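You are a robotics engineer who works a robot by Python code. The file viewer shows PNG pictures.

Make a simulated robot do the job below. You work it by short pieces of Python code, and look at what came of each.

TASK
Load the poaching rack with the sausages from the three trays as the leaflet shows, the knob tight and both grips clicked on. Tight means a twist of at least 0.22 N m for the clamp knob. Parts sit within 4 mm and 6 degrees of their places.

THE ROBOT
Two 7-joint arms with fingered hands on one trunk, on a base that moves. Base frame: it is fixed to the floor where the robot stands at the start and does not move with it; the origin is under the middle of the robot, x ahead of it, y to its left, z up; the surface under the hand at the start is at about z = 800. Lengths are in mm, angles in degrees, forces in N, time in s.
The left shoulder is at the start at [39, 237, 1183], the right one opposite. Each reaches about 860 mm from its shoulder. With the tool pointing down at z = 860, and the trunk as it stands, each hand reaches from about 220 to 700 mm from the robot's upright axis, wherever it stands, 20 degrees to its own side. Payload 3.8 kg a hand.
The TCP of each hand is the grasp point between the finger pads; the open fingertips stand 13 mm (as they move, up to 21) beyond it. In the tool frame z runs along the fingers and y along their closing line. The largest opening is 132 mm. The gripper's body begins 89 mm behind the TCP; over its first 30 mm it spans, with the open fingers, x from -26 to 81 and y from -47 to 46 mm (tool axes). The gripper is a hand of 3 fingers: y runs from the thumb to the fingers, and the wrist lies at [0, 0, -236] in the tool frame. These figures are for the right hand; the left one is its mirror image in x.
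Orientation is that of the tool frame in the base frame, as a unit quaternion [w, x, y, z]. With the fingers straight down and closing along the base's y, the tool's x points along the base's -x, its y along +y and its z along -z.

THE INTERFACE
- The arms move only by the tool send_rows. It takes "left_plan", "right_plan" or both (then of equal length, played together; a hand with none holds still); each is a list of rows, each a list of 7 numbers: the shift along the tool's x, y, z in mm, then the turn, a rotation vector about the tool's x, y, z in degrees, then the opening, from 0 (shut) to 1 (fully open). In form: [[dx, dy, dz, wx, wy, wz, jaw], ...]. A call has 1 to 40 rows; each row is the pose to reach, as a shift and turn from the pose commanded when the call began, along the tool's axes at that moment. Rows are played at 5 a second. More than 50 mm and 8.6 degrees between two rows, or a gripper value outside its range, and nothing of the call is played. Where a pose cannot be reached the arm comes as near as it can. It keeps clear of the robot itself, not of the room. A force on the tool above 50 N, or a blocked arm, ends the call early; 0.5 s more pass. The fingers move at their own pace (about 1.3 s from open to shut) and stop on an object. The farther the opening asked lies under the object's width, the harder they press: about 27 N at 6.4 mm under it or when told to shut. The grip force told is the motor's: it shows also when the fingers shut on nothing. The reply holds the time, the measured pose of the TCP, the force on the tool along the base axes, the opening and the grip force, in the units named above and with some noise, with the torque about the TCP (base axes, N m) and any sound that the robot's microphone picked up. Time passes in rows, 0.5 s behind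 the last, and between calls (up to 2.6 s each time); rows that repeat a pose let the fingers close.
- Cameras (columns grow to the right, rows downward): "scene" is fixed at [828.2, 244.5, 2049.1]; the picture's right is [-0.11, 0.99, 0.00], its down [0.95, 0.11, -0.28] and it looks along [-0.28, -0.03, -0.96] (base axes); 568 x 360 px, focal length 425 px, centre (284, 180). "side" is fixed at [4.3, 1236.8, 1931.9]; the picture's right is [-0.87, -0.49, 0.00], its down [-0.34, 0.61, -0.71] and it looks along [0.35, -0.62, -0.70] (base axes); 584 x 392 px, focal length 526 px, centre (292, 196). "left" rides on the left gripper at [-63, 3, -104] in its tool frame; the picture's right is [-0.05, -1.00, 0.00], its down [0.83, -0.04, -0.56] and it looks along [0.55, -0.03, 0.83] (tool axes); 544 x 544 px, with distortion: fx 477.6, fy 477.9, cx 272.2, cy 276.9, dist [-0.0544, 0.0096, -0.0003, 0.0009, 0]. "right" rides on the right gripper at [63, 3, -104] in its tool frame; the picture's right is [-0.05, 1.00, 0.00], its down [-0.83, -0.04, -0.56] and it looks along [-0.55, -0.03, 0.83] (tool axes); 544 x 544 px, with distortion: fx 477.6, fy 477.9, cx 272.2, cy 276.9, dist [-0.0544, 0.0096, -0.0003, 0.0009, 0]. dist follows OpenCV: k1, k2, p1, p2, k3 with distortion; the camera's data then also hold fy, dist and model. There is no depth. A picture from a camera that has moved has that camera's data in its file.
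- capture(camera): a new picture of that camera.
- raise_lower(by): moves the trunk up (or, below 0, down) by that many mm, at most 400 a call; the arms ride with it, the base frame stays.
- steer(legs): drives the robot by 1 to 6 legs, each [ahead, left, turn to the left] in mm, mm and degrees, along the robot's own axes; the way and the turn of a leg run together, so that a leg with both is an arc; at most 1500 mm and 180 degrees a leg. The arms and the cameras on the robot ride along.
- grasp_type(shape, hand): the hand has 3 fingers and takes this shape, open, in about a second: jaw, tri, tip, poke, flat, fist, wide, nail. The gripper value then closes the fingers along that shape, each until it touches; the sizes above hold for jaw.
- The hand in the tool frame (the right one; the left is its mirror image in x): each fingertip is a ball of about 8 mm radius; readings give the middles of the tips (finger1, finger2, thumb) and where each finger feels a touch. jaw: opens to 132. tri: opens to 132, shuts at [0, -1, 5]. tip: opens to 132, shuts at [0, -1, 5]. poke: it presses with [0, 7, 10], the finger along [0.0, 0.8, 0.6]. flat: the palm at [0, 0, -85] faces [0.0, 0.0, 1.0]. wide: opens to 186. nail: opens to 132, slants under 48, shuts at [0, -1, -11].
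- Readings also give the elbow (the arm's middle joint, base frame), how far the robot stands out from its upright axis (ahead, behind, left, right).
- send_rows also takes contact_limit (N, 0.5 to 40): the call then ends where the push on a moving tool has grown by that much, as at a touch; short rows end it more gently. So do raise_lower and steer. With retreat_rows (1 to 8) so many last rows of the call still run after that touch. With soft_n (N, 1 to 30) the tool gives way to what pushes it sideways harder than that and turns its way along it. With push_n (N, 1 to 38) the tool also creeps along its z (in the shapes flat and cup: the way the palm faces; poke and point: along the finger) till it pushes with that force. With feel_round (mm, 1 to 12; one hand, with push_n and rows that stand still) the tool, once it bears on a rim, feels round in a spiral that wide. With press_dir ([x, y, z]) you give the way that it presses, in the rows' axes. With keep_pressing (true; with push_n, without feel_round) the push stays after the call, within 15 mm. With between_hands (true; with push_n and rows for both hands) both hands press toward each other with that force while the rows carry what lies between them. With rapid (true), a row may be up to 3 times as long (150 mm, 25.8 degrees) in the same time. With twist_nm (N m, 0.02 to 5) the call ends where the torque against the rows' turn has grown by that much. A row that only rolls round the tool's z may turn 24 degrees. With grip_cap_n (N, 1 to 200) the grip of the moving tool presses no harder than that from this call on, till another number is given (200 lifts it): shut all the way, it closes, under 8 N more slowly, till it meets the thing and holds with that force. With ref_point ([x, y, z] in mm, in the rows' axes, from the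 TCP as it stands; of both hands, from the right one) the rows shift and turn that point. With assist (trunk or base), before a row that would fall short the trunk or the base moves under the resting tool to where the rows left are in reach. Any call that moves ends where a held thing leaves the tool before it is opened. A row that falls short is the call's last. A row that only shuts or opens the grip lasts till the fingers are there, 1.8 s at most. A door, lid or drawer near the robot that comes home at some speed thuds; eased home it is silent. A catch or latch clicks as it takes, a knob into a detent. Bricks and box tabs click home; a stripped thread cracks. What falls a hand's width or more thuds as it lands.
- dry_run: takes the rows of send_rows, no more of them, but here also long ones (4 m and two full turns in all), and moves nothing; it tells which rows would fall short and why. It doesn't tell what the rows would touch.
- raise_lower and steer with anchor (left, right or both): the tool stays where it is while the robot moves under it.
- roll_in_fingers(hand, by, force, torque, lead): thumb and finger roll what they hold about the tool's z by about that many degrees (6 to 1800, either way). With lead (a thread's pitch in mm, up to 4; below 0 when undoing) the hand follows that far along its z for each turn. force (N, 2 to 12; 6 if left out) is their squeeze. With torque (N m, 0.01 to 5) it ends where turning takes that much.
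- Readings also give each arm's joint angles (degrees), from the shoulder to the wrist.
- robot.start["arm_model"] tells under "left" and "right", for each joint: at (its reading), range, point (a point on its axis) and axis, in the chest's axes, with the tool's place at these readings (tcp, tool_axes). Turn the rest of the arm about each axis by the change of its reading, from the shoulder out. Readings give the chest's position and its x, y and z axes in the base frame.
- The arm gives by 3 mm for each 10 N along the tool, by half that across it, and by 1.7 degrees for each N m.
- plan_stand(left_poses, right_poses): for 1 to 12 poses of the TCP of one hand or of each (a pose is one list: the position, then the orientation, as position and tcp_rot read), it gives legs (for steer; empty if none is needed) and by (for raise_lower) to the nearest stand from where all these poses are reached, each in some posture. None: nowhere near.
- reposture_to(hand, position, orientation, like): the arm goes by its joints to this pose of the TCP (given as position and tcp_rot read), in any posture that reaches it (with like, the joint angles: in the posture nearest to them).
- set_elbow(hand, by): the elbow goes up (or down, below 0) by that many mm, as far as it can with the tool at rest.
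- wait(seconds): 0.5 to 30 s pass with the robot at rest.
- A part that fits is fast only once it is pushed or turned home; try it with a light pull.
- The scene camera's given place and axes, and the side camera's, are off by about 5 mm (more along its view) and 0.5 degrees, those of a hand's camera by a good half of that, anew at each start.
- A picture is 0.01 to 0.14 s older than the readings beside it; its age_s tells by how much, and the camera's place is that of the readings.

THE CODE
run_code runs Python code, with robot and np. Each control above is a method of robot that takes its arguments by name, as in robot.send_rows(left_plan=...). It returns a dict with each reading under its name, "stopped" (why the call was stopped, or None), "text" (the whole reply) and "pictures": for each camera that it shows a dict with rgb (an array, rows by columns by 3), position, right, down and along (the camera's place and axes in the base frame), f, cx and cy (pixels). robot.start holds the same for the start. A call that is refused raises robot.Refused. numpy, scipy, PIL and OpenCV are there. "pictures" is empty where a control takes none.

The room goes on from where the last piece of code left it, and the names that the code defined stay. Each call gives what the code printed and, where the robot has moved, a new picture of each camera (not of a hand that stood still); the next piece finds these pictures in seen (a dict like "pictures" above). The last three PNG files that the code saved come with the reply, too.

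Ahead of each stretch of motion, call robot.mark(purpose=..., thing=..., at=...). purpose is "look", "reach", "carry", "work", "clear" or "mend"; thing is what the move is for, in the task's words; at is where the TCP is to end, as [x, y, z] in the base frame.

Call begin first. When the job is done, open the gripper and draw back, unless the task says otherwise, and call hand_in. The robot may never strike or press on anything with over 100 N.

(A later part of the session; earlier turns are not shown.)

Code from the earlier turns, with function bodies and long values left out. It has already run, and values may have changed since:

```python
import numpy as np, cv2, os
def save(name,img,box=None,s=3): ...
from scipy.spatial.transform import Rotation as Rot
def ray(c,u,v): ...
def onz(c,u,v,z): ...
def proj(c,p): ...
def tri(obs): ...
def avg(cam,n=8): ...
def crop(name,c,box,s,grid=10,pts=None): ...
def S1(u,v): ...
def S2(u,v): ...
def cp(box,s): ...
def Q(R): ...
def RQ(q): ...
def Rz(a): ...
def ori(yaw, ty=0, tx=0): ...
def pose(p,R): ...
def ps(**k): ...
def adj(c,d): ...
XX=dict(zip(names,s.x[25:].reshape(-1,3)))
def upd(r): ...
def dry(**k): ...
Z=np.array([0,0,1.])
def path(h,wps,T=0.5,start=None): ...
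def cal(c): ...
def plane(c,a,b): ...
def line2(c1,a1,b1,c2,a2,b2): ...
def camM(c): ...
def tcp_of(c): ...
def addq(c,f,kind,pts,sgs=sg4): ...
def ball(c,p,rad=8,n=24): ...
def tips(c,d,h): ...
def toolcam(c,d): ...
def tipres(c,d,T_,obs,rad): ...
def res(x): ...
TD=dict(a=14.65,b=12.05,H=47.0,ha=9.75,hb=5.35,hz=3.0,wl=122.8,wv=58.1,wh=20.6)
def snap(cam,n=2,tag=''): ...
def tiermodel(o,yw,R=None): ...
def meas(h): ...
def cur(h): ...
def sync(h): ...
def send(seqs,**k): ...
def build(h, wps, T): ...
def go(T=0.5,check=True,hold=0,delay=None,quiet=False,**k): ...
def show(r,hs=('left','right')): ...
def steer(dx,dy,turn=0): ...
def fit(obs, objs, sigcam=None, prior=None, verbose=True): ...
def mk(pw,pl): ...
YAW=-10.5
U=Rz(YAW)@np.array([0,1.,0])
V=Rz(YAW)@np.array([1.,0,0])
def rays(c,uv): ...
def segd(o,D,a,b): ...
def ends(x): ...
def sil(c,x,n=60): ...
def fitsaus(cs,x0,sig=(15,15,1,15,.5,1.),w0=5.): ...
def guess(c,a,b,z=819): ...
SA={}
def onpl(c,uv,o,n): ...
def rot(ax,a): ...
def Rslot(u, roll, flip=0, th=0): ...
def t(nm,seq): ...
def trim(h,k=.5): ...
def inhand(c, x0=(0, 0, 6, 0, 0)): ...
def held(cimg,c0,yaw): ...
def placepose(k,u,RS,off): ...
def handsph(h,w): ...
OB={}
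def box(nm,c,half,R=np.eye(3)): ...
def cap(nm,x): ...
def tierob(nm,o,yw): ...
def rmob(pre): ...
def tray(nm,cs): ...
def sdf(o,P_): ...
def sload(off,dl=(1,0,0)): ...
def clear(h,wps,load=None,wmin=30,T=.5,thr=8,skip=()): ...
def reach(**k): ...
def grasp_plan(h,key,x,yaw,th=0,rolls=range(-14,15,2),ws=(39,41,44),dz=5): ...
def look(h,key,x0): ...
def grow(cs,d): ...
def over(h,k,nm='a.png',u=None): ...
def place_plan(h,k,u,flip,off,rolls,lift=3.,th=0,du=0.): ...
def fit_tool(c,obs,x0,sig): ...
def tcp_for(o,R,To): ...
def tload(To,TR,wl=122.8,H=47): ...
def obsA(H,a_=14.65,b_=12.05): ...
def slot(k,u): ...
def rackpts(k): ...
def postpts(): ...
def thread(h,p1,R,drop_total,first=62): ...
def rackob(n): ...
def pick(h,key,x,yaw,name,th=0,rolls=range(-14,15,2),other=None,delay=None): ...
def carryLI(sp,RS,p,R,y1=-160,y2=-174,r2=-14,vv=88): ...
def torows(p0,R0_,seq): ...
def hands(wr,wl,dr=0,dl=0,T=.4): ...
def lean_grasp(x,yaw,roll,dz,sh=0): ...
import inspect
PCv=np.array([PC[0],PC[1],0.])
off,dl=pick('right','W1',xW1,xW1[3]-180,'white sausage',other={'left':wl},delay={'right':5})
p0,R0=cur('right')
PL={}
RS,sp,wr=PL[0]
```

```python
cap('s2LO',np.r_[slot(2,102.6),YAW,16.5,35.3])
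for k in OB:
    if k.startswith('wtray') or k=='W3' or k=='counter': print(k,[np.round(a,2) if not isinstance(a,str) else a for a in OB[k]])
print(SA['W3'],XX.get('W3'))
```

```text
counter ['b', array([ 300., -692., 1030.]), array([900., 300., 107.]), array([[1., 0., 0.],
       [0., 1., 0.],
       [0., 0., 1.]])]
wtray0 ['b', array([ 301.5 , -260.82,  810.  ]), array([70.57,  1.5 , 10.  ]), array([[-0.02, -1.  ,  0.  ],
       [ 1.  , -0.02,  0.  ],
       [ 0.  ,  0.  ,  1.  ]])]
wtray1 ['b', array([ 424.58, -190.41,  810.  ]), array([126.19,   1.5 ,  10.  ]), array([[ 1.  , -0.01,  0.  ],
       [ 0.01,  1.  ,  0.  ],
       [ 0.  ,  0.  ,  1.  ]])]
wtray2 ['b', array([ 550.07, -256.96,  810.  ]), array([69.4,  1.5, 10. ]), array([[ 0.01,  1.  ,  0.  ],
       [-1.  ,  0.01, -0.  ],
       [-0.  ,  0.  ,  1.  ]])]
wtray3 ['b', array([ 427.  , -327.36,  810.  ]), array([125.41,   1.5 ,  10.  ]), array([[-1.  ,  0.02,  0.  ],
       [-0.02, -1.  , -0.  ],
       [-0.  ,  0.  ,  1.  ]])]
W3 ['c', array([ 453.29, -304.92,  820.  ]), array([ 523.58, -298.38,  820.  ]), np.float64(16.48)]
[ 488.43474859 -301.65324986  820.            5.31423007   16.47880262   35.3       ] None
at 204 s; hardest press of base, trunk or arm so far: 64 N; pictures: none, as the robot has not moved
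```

```python
x=SA['W3'];g,RW=lean_grasp(x,x[3],18,8)
p0,R0=cur('right')
wr=[(p0-30*R0[:,2],R0,38,80),(p0-60*R0[:,2]+25*Z,R0,40,170),(PCv+30*U+1035*Z,ori(-8),40),(PCv-120*U+1030*Z,ori(-3)@rot([1,0,0],5),40),(g-110*RW[:,2]+np.array([0,25,0]),RW,40),(g-55*RW[:,2],RW,40,140)]
m=clear('right',wr,None,T=.4,thr=40,skip=('table','T2'))
d=dry(right=build('right',wr,.4));print(d['text'][:300]); print(g,RW[:,2])
for w in(39,30):
    S_=handsph('right',w);P_=g+S_[:,:3]@RW.T;print(w,sorted([(round(float((sdf(o,P_)-S_[:,3]).min()),1),k) for k,o in OB.items()])[:5])
```

```text
clear 25 rows [(2.1, 'hand', 's2LO', 1), (3.3, 'hand', 's2LI', 1), (26.4, 'hand', 'post', 7), (30.3, 'hand', 's1LO', 1), (37.2, 'hand', 's1LI', 1), (39.9, 'hand', 'W3', 25)]
every row is in reach
right fingertips at the last pose, as now bent (base frame): [[473.0, -262.0, 867.0], [497.0, -259.0, 866.0], [490.0, -309.0, 883.0]]
[ 488.20578459 -299.19173983  827.60845213] [ 0.0286205  -0.30768875 -0.95105652]
39 [(2.9, 'wtray3'), (3.0, 'W3'), (4.8, 'table'), (42.4, 'wtray2'), (45.2, 'wtray1')]
30 [(-1.5, 'W3'), (1.7, 'wtray3'), (6.2, 'table'), (42.1, 'wtray2'), (47.1, 'wtray1')]
at 204 s; hardest press of base, trunk or arm so far: 64 N; pictures: scene, side
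```

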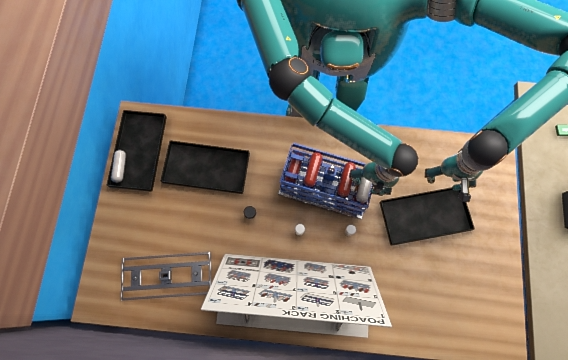

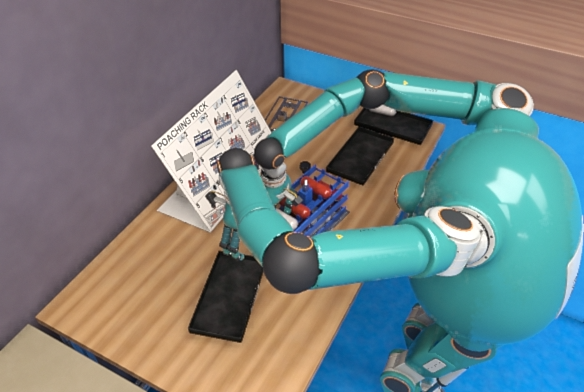

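```python
robot.mark(purpose='reach',thing='white sausage',at=g.tolist()); r=go(right=wr,T=.4); xW3,n=look('right','W3',SA['W3'])
ci=snap('right');b=OB['wtray3'];pts=np.array([b[1]+b[3]@np.array([t_,s_,10]) for t_ in np.arange(-120,20,6) for s_ in(-1.5,1.5)])
crop('b.png',ci,(60,0,400,400),2.5,20,proj(cal(ci),pts))
```

```text
rows 25
t 209.2 stopped: None
right [485.6, -282.7, 879.0] F [0.5, 0.2, 1.0] M [0.0, -0.03, 0.0] w 39.4 g 0.0 q [91.0, 88.0, -108.0, 82.0, 90.0, -62.0, -80.0] elb [213.0, -207.0, 1241.0]
  err right [-1.  -0.4 -0.9]
W3 seen [ 487.8 -299.7  818.6    5.5   16.5   35.3] 0.44 34 shift [-0.6  2. ]
at 209 s; hardest press of base, trunk or arm so far: 64 N; pictures: scene, right, side, look.png, b.png
```

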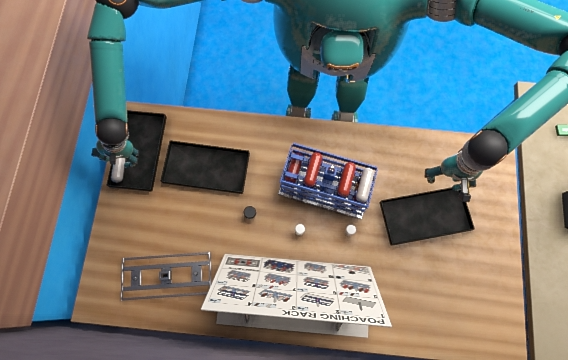

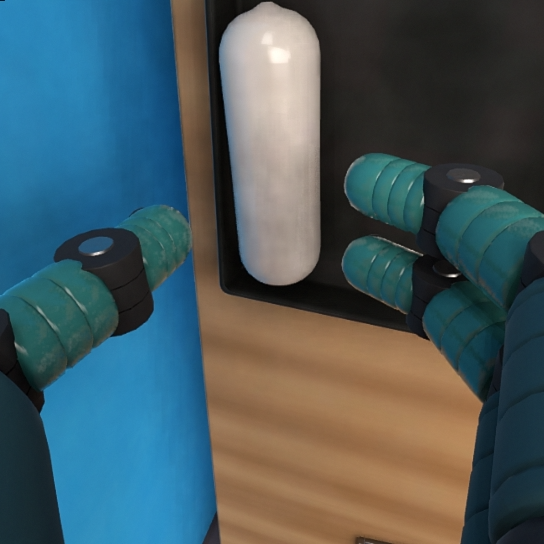

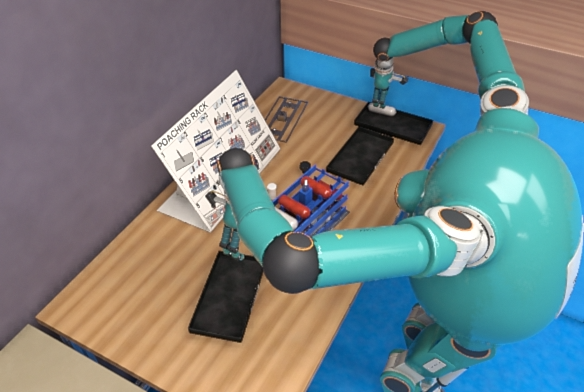

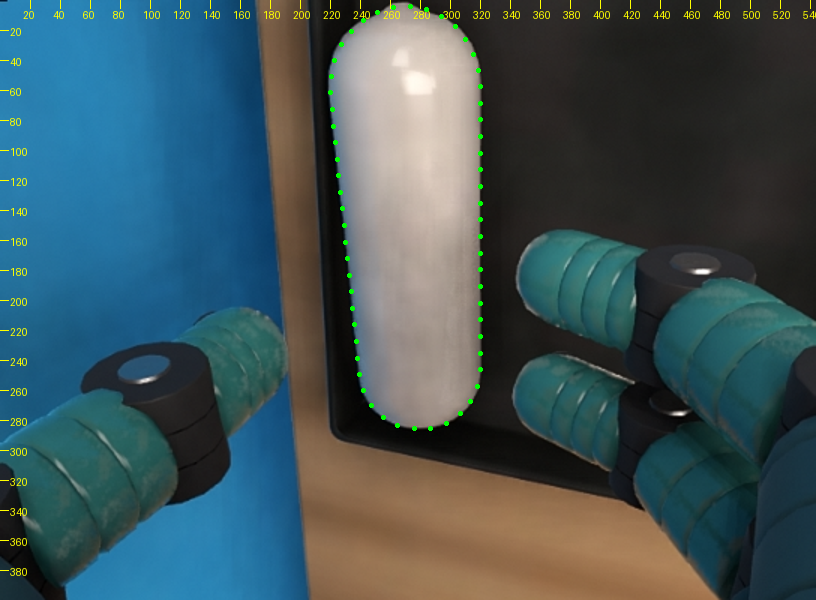

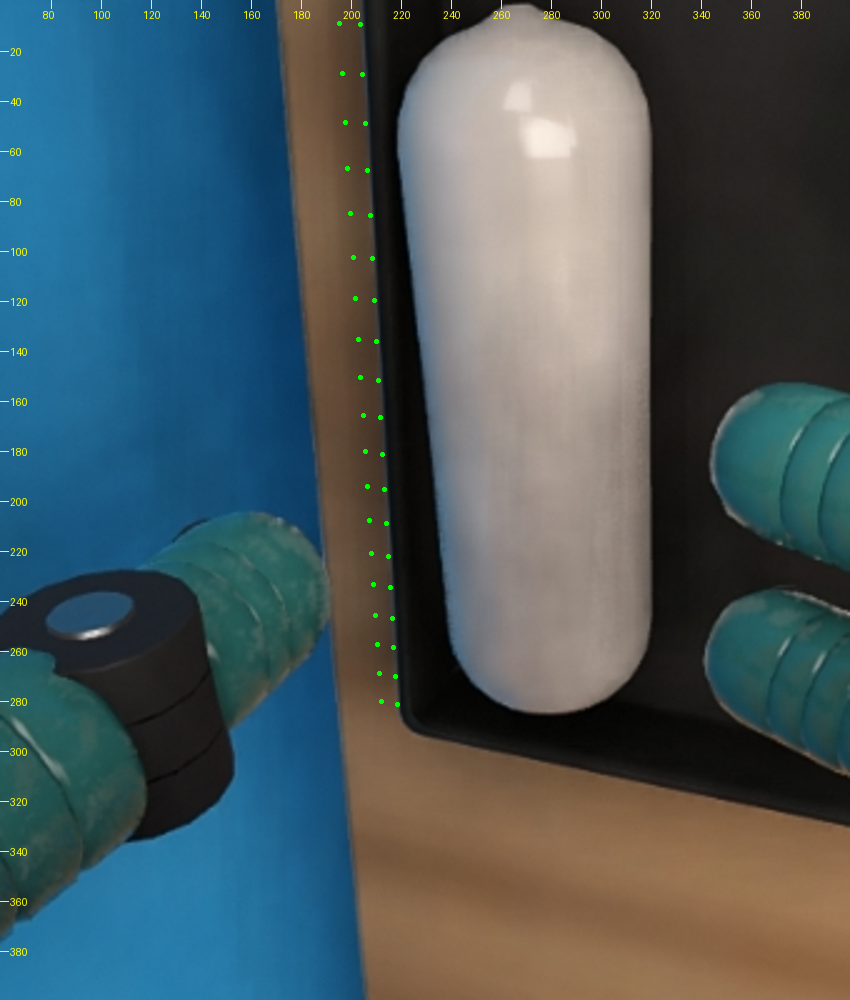

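```python
trim('right',.5)
x=xW3.copy();x[2]=819.6
g,RW=lean_grasp(x,x[3],18,8)
r=go(right=[(g-22*RW[:,2],RW,40,80),(g,RW,40,25),('grip',0,2)],T=.3,contact_limit=4,grip_cap_n=12)
RG=snap('right');off,dl,xx=held(RG,x[:3],x[3])
```

```text
rows 11
t 213.1 stopped: None
right [488.8, -297.9, 825.5] F [0.4, -1.0, -1.0] M [0.0, -0.01, 0.0] w 29.6 g 11.7 q [84.0, 83.0, -108.0, 75.0, 91.0, -56.0, -82.0] elb [231.0, -201.0, 1212.0]
   left_mean force : [-0.23, -0.12, 0.27]
   right_mean force : [0.16, -0.02, 0.3]
   right_touch : [[10.9, 15.6, 6.8], [-12.1, 16.1, 5.8], [-0.1, -17.0, 5.0]]
  err right [ 1.2 -0.7 -1.7]
held [ 488.3 -300.   820.6    5.8   16.5   35.3] 0.26 30 tool [ 0.4 -0.8  7.1] [ 1.    -0.003  0.003]
at 213 s; hardest press of base, trunk or arm so far: 64 N; pictures: scene, right, side
```

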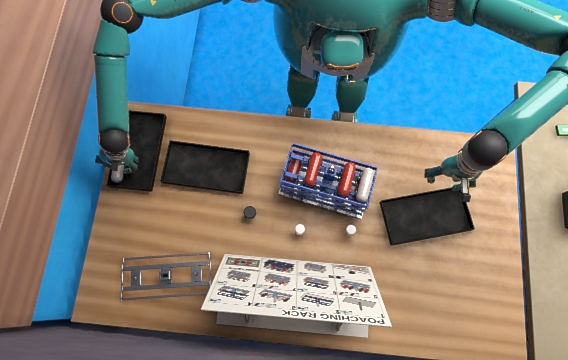

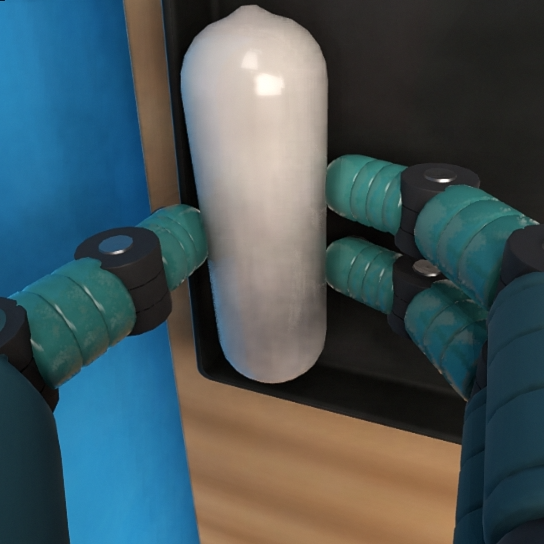

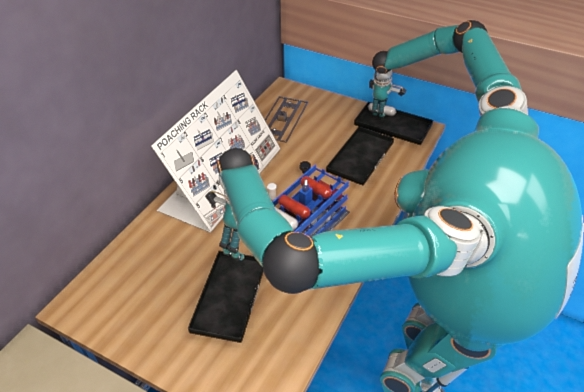

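```python
OB.pop('W3')
RS,sp=place_plan('right',2,-102.6,0,off,range(-24,1,2))
p0,R0=cur('right')
wr=[(p0+np.array([0,6,45]),R0,0,120),(np.array([465,-40,950.]),ori(-3),0),(sp-30*U+72*Z,RS,0),(sp+32*Z,RS,0,130)]
m=clear('right',wr,sload(off,dl),T=.4,thr=25,skip=('table','wtray'))
assert m>10
robot.mark(purpose='carry',thing='white sausage',at=sp.tolist()); r=go(right=wr,T=.4); ci=over('right',2,u=-102.6)
```

```text
place clear 4.7 roll -12 (s2RI)
clear 18 rows [(20.2, 'load', 'T2 pin-1_-121', 18), (20.2, 'load', 'T2 wall-1', 18), (20.3, 'load', 'T2 pin-1_-83', 18), (20.4, 'load', 'T2 pin1_-83', 18), (20.4, 'load', 'T2 wall1', 18), (20.5, 'load', 'T2 pin1_-121', 18), (24.7, 'hand', 's2RI', 18)]
rows 18
t 217.1 stopped: None
right [452.3, 226.3, 963.2] F [0.4, 0.1, -1.4] M [0.02, -0.02, -0.05] w 29.6 g 11.9 q [110.0, 60.0, -96.0, 114.0, 104.0, -60.0, -7.0] elb [334.0, -83.0, 1283.0]
   right_touch : [[10.5, 15.5, 6.1], [-11.7, 17.1, 5.5], [-1.1, -17.3, 5.0]]
  err right [ 1.5 -0.4  0.3]
at 217 s; hardest press of base, trunk or arm so far: 64 N; pictures: scene, right, side, a.png
```

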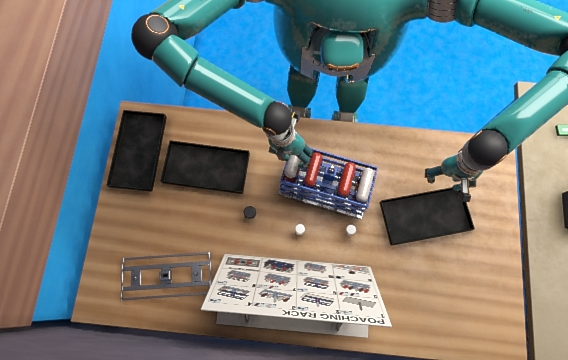

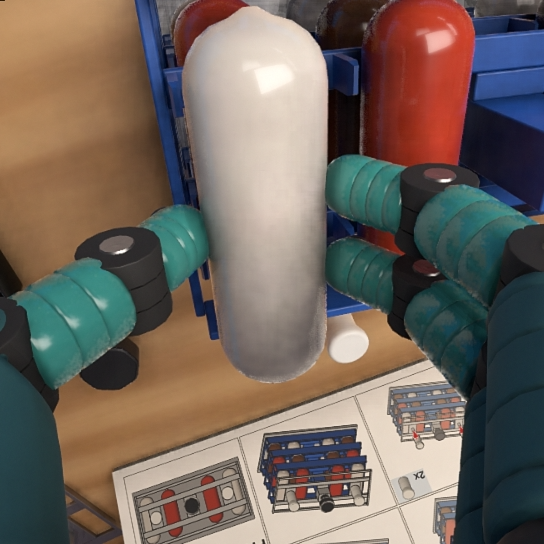

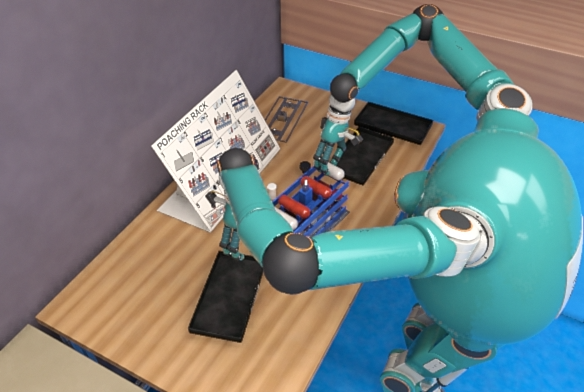

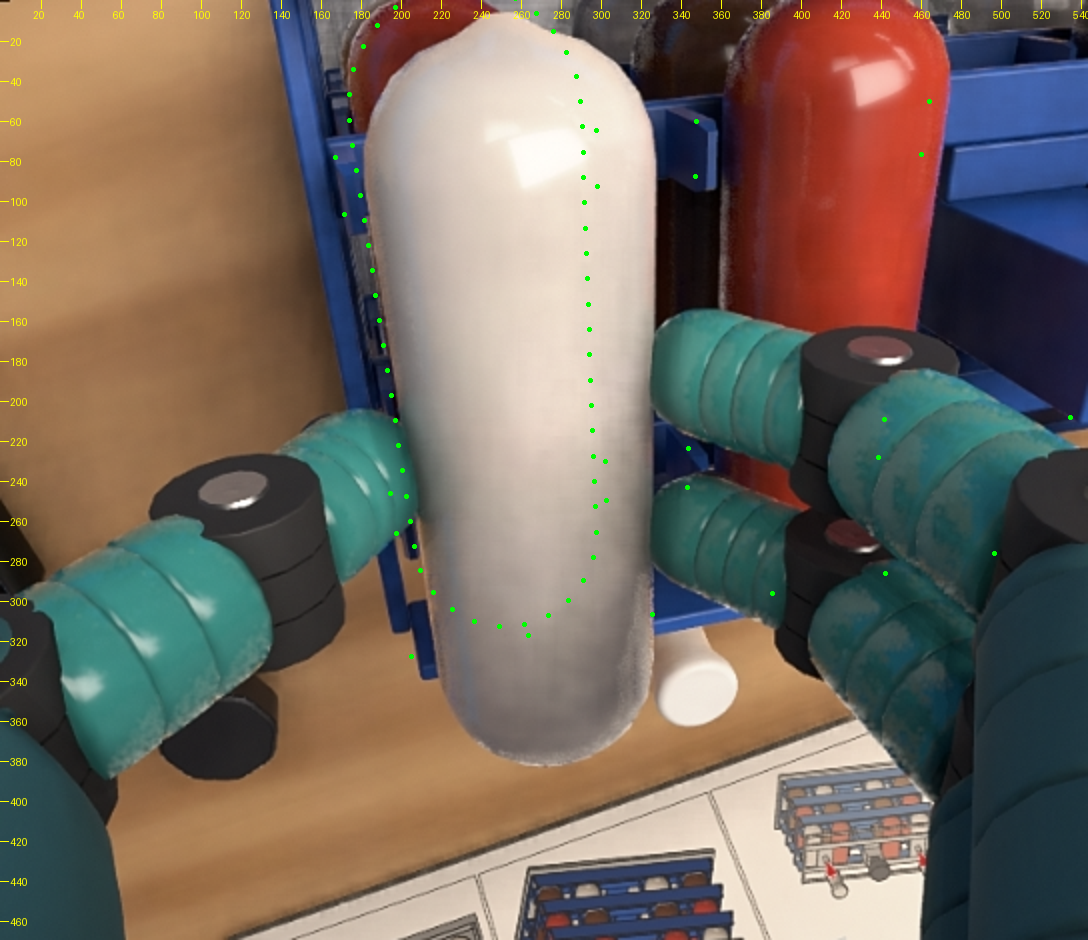

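```python
trim('right',.5)
sp2=sp+1.5*U+0.5*V
r=go(right=[(sp2+3*Z,RS,0,25),('grip',35.5,2)],T=.2,contact_limit=5); ci=over('right',2,u=-102.6)
```

```text
rows 9
t 219.4 stopped: None
right [454.3, 227.9, 932.7] F [0.3, -0.6, -0.5] M [-0.03, -0.02, 0.01] w 33.8 g 0.0 q [108.0, 58.0, -97.0, 114.0, 99.0, -57.0, -5.0] elb [342.0, -79.0, 1265.0]
   left_mean force : [-0.03, 0.06, 0.33]
   right_mean force : [0.1, -0.55, 0.18]
  err right [ 2.7 -0.2 -1.2]
at 219 s; hardest press of base, trunk or arm so far: 64 N; pictures: scene, right, side, a.png
```

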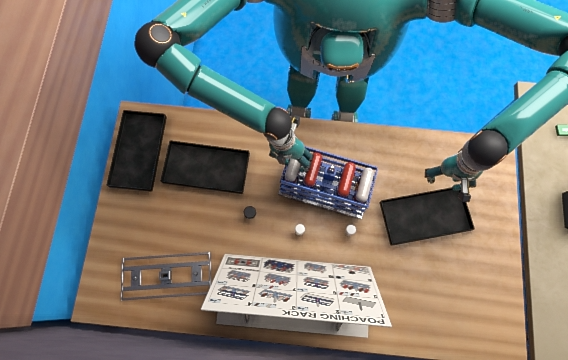

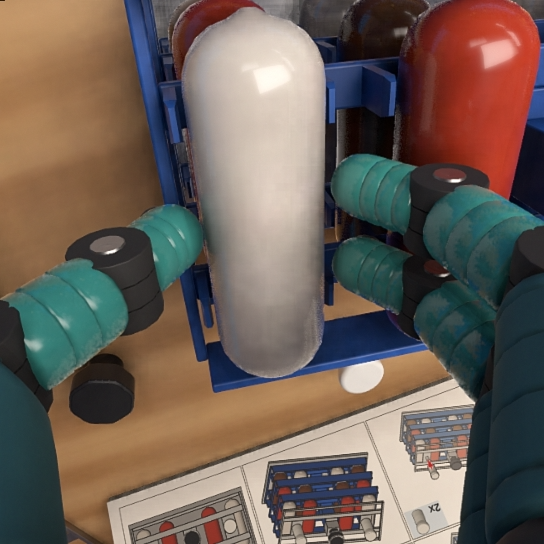

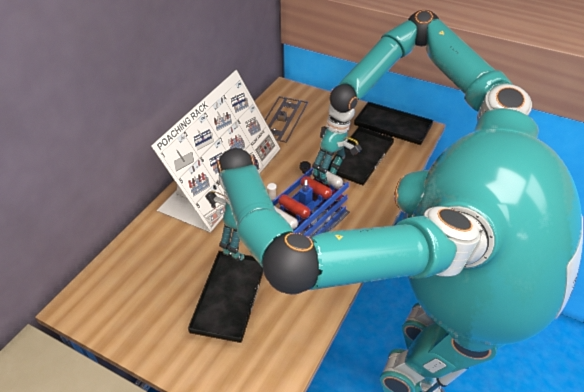

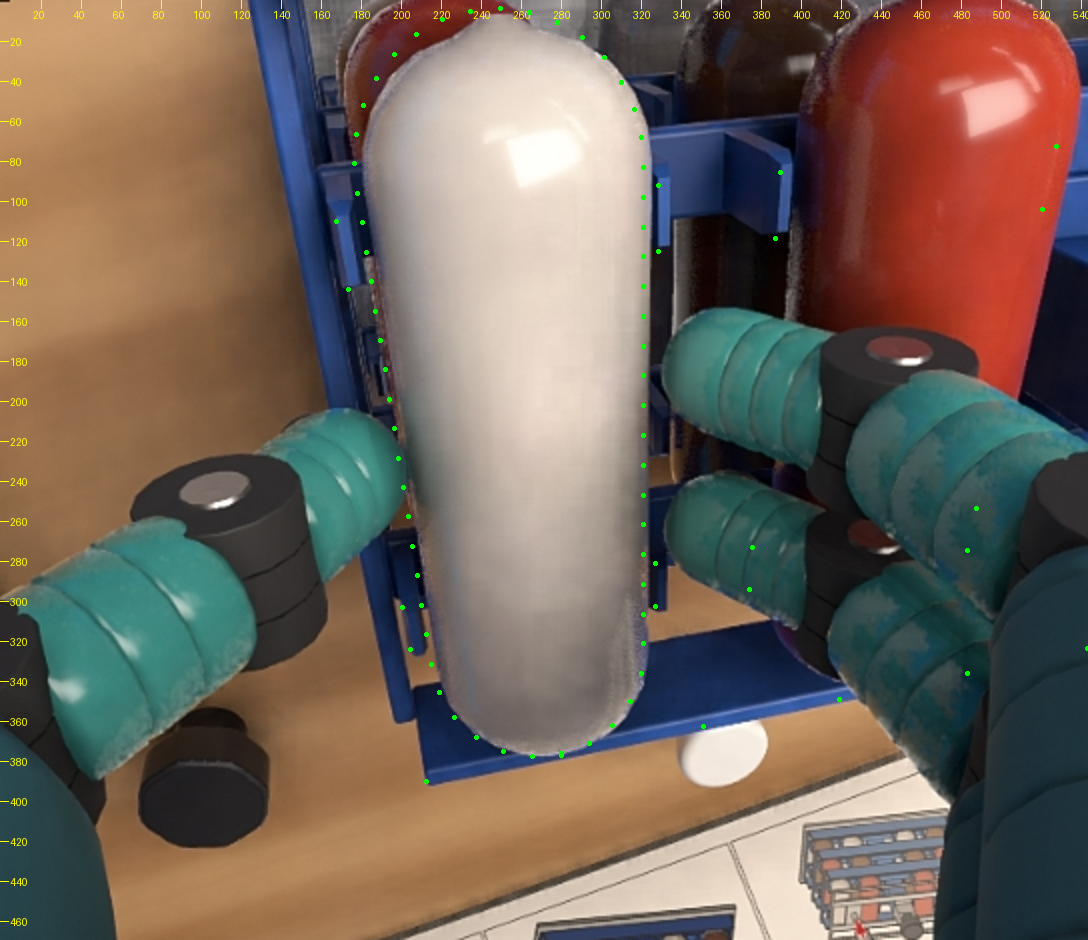

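```python
cap('s2RO',np.r_[slot(2,-101.6),YAW,16.5,35.3]);K1=ci
print(r['text'][:1800])
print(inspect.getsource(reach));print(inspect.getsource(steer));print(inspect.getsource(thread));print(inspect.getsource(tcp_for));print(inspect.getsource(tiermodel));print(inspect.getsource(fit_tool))
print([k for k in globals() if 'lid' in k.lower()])
```

```text
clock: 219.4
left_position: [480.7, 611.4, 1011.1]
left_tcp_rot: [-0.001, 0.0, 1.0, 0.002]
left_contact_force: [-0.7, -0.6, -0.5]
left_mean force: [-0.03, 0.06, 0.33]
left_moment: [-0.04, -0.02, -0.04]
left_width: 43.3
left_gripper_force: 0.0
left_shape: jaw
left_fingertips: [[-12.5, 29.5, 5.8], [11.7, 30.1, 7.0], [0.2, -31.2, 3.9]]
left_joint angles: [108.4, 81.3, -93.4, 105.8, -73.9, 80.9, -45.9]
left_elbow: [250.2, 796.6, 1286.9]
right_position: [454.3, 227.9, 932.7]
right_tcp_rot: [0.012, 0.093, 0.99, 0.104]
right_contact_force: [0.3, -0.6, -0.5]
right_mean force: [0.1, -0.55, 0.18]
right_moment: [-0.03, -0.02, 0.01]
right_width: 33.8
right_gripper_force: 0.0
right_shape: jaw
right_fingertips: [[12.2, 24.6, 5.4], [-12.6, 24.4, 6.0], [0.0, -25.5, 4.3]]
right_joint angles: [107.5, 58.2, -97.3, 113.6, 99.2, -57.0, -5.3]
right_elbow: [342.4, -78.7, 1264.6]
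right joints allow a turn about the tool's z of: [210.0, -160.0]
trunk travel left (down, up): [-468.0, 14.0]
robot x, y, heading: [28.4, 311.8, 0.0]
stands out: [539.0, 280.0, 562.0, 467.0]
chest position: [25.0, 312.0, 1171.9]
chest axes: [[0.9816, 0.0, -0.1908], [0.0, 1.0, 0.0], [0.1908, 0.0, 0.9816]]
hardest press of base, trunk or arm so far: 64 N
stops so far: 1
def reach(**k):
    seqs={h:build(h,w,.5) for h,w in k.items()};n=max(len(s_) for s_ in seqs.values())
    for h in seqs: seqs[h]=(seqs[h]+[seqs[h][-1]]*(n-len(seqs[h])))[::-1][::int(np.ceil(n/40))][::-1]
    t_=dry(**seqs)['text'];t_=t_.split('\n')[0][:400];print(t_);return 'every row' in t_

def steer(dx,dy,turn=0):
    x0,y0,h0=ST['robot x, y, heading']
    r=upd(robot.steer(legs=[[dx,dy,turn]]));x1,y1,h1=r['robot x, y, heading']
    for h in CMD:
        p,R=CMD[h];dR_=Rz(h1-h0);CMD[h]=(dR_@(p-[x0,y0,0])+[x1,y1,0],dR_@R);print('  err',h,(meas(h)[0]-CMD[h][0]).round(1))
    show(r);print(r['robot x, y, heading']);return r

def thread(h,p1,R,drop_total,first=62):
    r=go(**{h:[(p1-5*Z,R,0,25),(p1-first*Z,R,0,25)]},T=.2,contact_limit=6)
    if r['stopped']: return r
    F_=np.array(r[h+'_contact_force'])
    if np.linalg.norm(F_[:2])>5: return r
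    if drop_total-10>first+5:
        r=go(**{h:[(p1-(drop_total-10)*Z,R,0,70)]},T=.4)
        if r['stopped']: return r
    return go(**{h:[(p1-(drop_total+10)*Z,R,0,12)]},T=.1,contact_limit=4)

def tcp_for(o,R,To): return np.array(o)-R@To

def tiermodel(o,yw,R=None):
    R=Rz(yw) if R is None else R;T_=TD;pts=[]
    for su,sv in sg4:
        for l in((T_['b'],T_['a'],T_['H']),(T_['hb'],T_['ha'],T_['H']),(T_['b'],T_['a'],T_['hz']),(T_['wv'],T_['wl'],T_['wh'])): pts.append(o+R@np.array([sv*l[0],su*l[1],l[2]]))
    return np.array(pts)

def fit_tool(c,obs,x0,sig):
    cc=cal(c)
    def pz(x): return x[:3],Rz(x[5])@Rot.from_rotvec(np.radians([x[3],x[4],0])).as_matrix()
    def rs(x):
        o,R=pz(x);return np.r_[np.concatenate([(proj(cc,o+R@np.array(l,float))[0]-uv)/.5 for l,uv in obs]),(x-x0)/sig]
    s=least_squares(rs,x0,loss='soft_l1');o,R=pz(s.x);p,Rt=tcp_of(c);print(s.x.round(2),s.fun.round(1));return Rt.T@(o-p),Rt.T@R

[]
at 219 s; hardest press of base, trunk or arm so far: 64 N; pictures: none, as the robot has not moved
```

```python
def quat(R):
    q=Rot.from_matrix(R).as_quat();return [q[3],q[0],q[1],q[2]]
def P7(p,R): return [*map(float,p),*map(float,quat(R))]
LID=np.array([787.6,-98.6,801.]);LY=9.7
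print(ori(0,30)[:,2],ori(0,-30)[:,2],TD)
for th in(20,30,35):
    s=1 if ori(0,30)[0,2]>0 else -1
    Rg=ori(LY,s*th);g=LID+15.5*Z-5*Rg[:,2]
    Rp=ori(YAW,s*th)
    ps=robot.plan_stand(right_poses=[P7(g,Rg),P7(g-60*Rg[:,2],Rg),P7(g+40*Z,Rg),P7(PCv+1020*Z,Rp),P7(PCv+965*Z,Rp)])
    print(th,ps['text'][:400])
    p0,R0=cur('right')
    reach(right=[(p0+90*Z,R0,50),(np.array([600,0,980.]),ori(0,s*th),50),(g-60*Rg[:,2],Rg,50),(g,Rg,50)])
sc=snap('scene');crop('a.png',sc,(100,235,230,315),8,10);sd=snap('side');crop('b.png',sd,(250,80,330,155),10,10)
```

```text
[-0.5        0.        -0.8660254] [ 0.5        0.        -0.8660254] {'a': 14.65, 'b': 12.05, 'H': 48, 'ha': 9.75, 'hb': 5.35, 'hz': 3.0, 'wl': 122.8, 'wv': 58.1, 'wh': 20.6}
20 legs: [[75.0, -75.0, 0.0], [0.0, 0.0, 15.0]]
by: -100.0
right hand would fall short: row 15, 16, 17, 18 (row 15: the arm is stretched; short by 21.0 mm and 1.0 degrees; the last pose is in reach with the trunk moved by -100.0 mm; with assist the robot looks for a place from which the rows are in reach)
30 legs: [[75.0, -75.0, 0.0]]
by: -100.0
right hand would fall short: row 16, 17, 18 (row 16: the arm is stretched; short by 12.0 mm and 0.0 degrees; the last pose is in reach with the trunk moved by -150.0 mm; with assist the robot looks for a place from which the rows are in reach)
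35 legs: [[75.0, 0.0, 0.0]]
by: -100.0
right hand would fall short: row 17, 18 (row 17: the arm is stretched; short by 16.0 mm and 0.0 degrees; the last pose is in reach with the trunk moved by -100.0 mm; with assist the robot looks for a place from which the rows are in reach)
at 219 s; hardest press of base, trunk or arm so far: 64 N; pictures: scene, side, a.png, b.png
```

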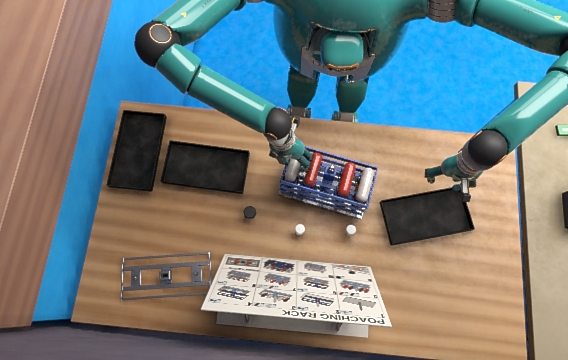

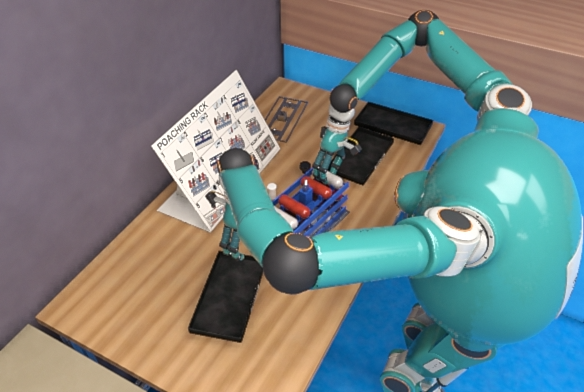

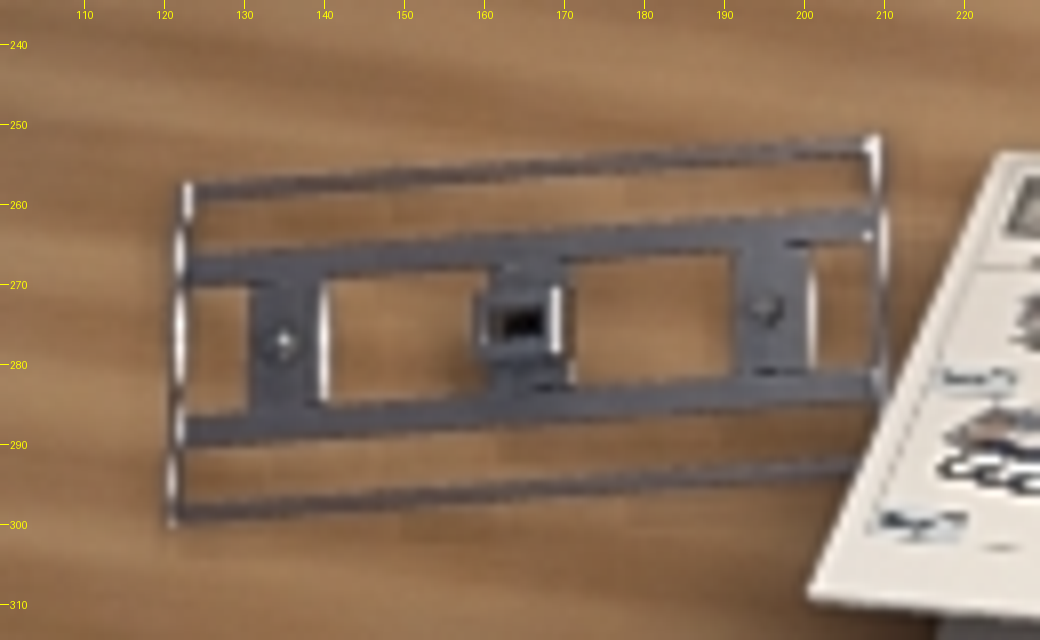

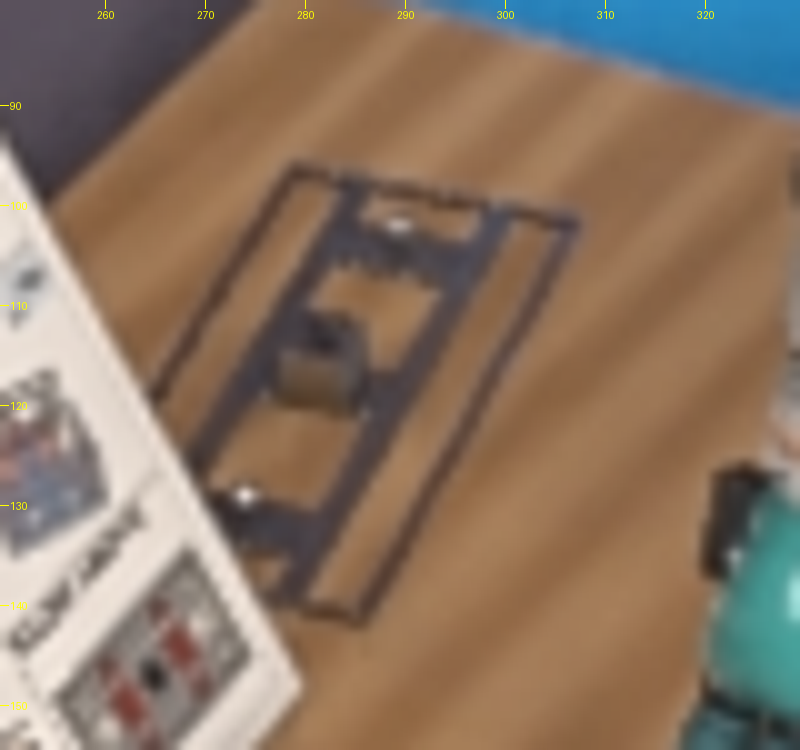

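```python
TH=-28
Rg=ori(LY,TH);g=LID+15.5*Z-5*Rg[:,2];STEP=np.array([48,-35,0.])
pre=g-62*Rg[:,2]
p0,R0=cur('right')
wr=[(p0-30*R0[:,2],R0,38,80),(p0-60*R0[:,2]+15*Z,R0,42,170),(np.array([570,70,965.]),ori(0,-14),48),(pre-STEP,Rg,50)]
m=clear('right',wr,None,T=.4,thr=60,skip=('table','T2','T1','T0','s0','s1'))
reach(right=wr);print(pre-STEP,pre,g)
print(OB['leaflet'],OB['knob'],OB['grip1'],OB['grip2'])
```

```text
clear 15 rows [(0.7, 'hand', 's2RO', 1), (3.7, 'hand', 's2RI', 1), (42.0, 'hand', 'post', 1)]
every row is in reach
[708.59509688 -68.89976515 875.65748872] [ 756.59509688 -103.89976515  875.65748872] [785.28620126 -98.99550486 820.91473796]
('b', array([776.29893044, 268.47962226, 932.25976173]), array([  3., 212., 152.]), array([[ 0.86559807, -0.03141076,  0.49975328],
       [ 0.02720252,  0.99950656,  0.01570538],
       [-0.5       ,  0.        ,  0.8660254 ]])) ('b', array([582.1017215 , 113.08320639, 815.        ]), array([17., 17., 14.]), array([[1., 0., 0.],
       [0., 1., 0.],
       [0., 0., 1.]])) ('b', array([616.82550782, 262.97744415, 822.        ]), array([13., 13., 21.]), array([[1., 0., 0.],
       [0., 1., 0.],
       [0., 0., 1.]])) ('b', array([601.16738441, 407.19621162, 822.        ]), array([13., 13., 21.]), array([[1., 0., 0.],
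       [0., 1., 0.],
       [0., 0., 1.]]))
at 219 s; hardest press of base, trunk or arm so far: 64 N; pictures: scene, side
```

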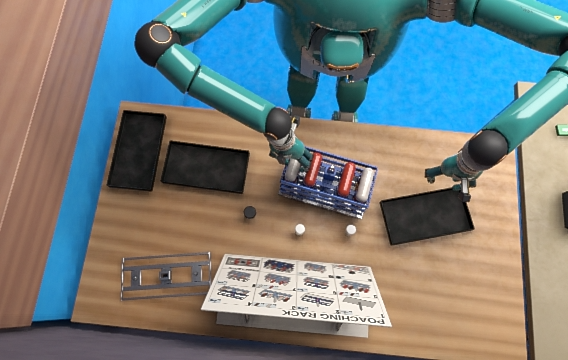

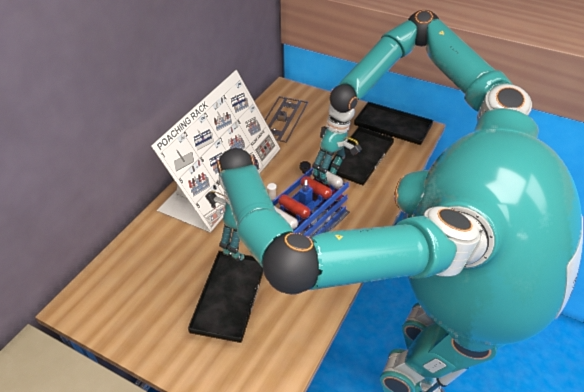

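```python
robot.mark(purpose='reach',thing='steel lid',at=g.tolist()); r=go(right=wr,T=.4); L0=snap('right')
assert not r['stopped']
r=steer(STEP[0],STEP[1]); L1=snap('right'); print(r['text'][-420:])
```

```text
rows 15
t 222.9 stopped: None
right [709.7, -68.5, 875.2] F [-0.3, 0.2, 0.1] M [-0.01, -0.01, 0.01] w 49.5 g 0.0 q [87.0, 62.0, -93.0, 60.0, 102.0, -41.0, -84.0] elb [321.0, -125.0, 1180.0]
  err right [ 1.1  0.4 -0.5]
  err right [ 2.5 -3.3  0.7]
  err left [3.2 0.  2. ]
t 224.4 stopped: None
left [528.2, 579.0, 1012.0] F [-0.2, 0.4, -0.1] M [0.0, -0.01, 0.04] w 43.3 g 0.1 q [108.0, 81.0, -94.0, 106.0, -74.0, 81.0, -46.0] elb [294.0, 763.0, 1289.0]
right [757.3, -102.8, 876.4] F [0.4, -0.4, 0.7] M [0.0, -0.02, 0.01] w 49.5 g 0.2 q [87.0, 62.0, -93.0, 60.0, 102.0, -41.0, -84.0] elb [367.0, -157.0, 1181.0]
[74.0, 280.0, 0.1]
ght_joint angles: [86.8, 61.9, -93.4, 60.3, 101.8, -41.3, -83.6]
right_elbow: [367.3, -157.4, 1181.2]
trunk travel left (down, up): [-468.0, 13.0]
robot x, y, heading: [74.0, 280.0, 0.1]
stands out: [702.0, 280.0, 562.0, 512.0]
chest position: [71.0, 277.6, 1173.3]
chest axes: [[0.9828, 0.0009, -0.1844], [-0.001, 1.0, -0.0004], [0.1844, 0.0006, 0.9828]]
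hardest press of base, trunk or arm so far: 64 N
stops so far: 1
at 224 s; hardest press of base, trunk or arm so far: 64 N; pictures: scene, right, left, side
```

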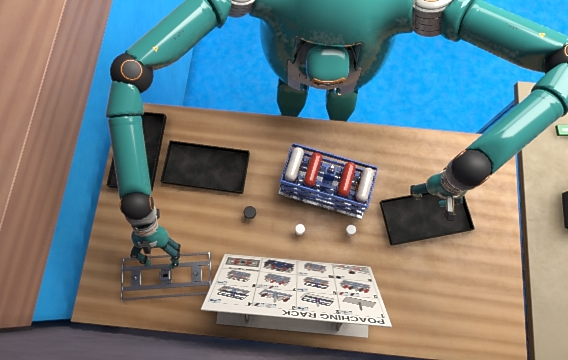

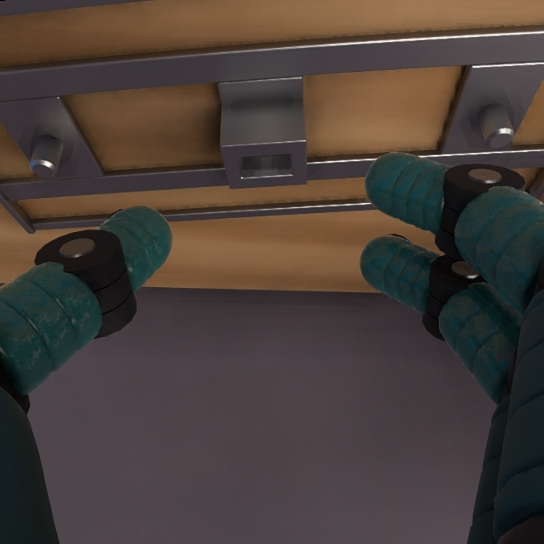

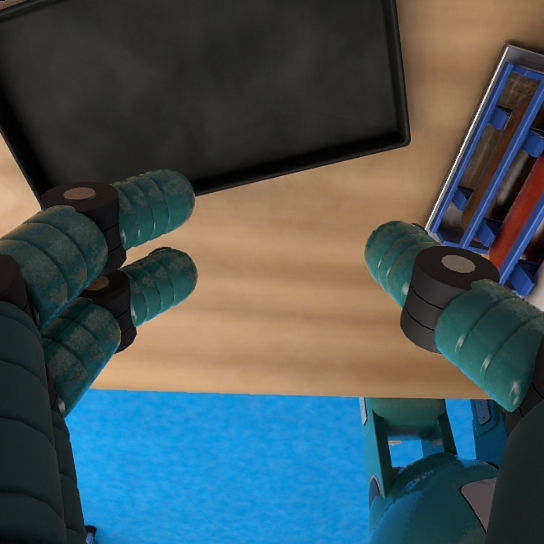

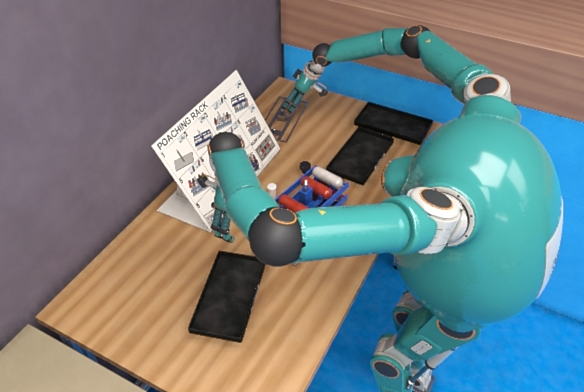

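```python
crop('a.png',L1,(200,60,330,200),7,10);crop('b.png',L0,(0,0,544,400),2,20);crop('c.png',L1,(0,0,544,260),2.2,20)
```

```text
at 224 s; hardest press of base, trunk or arm so far: 64 N; pictures: a.png, b.png, c.png
```

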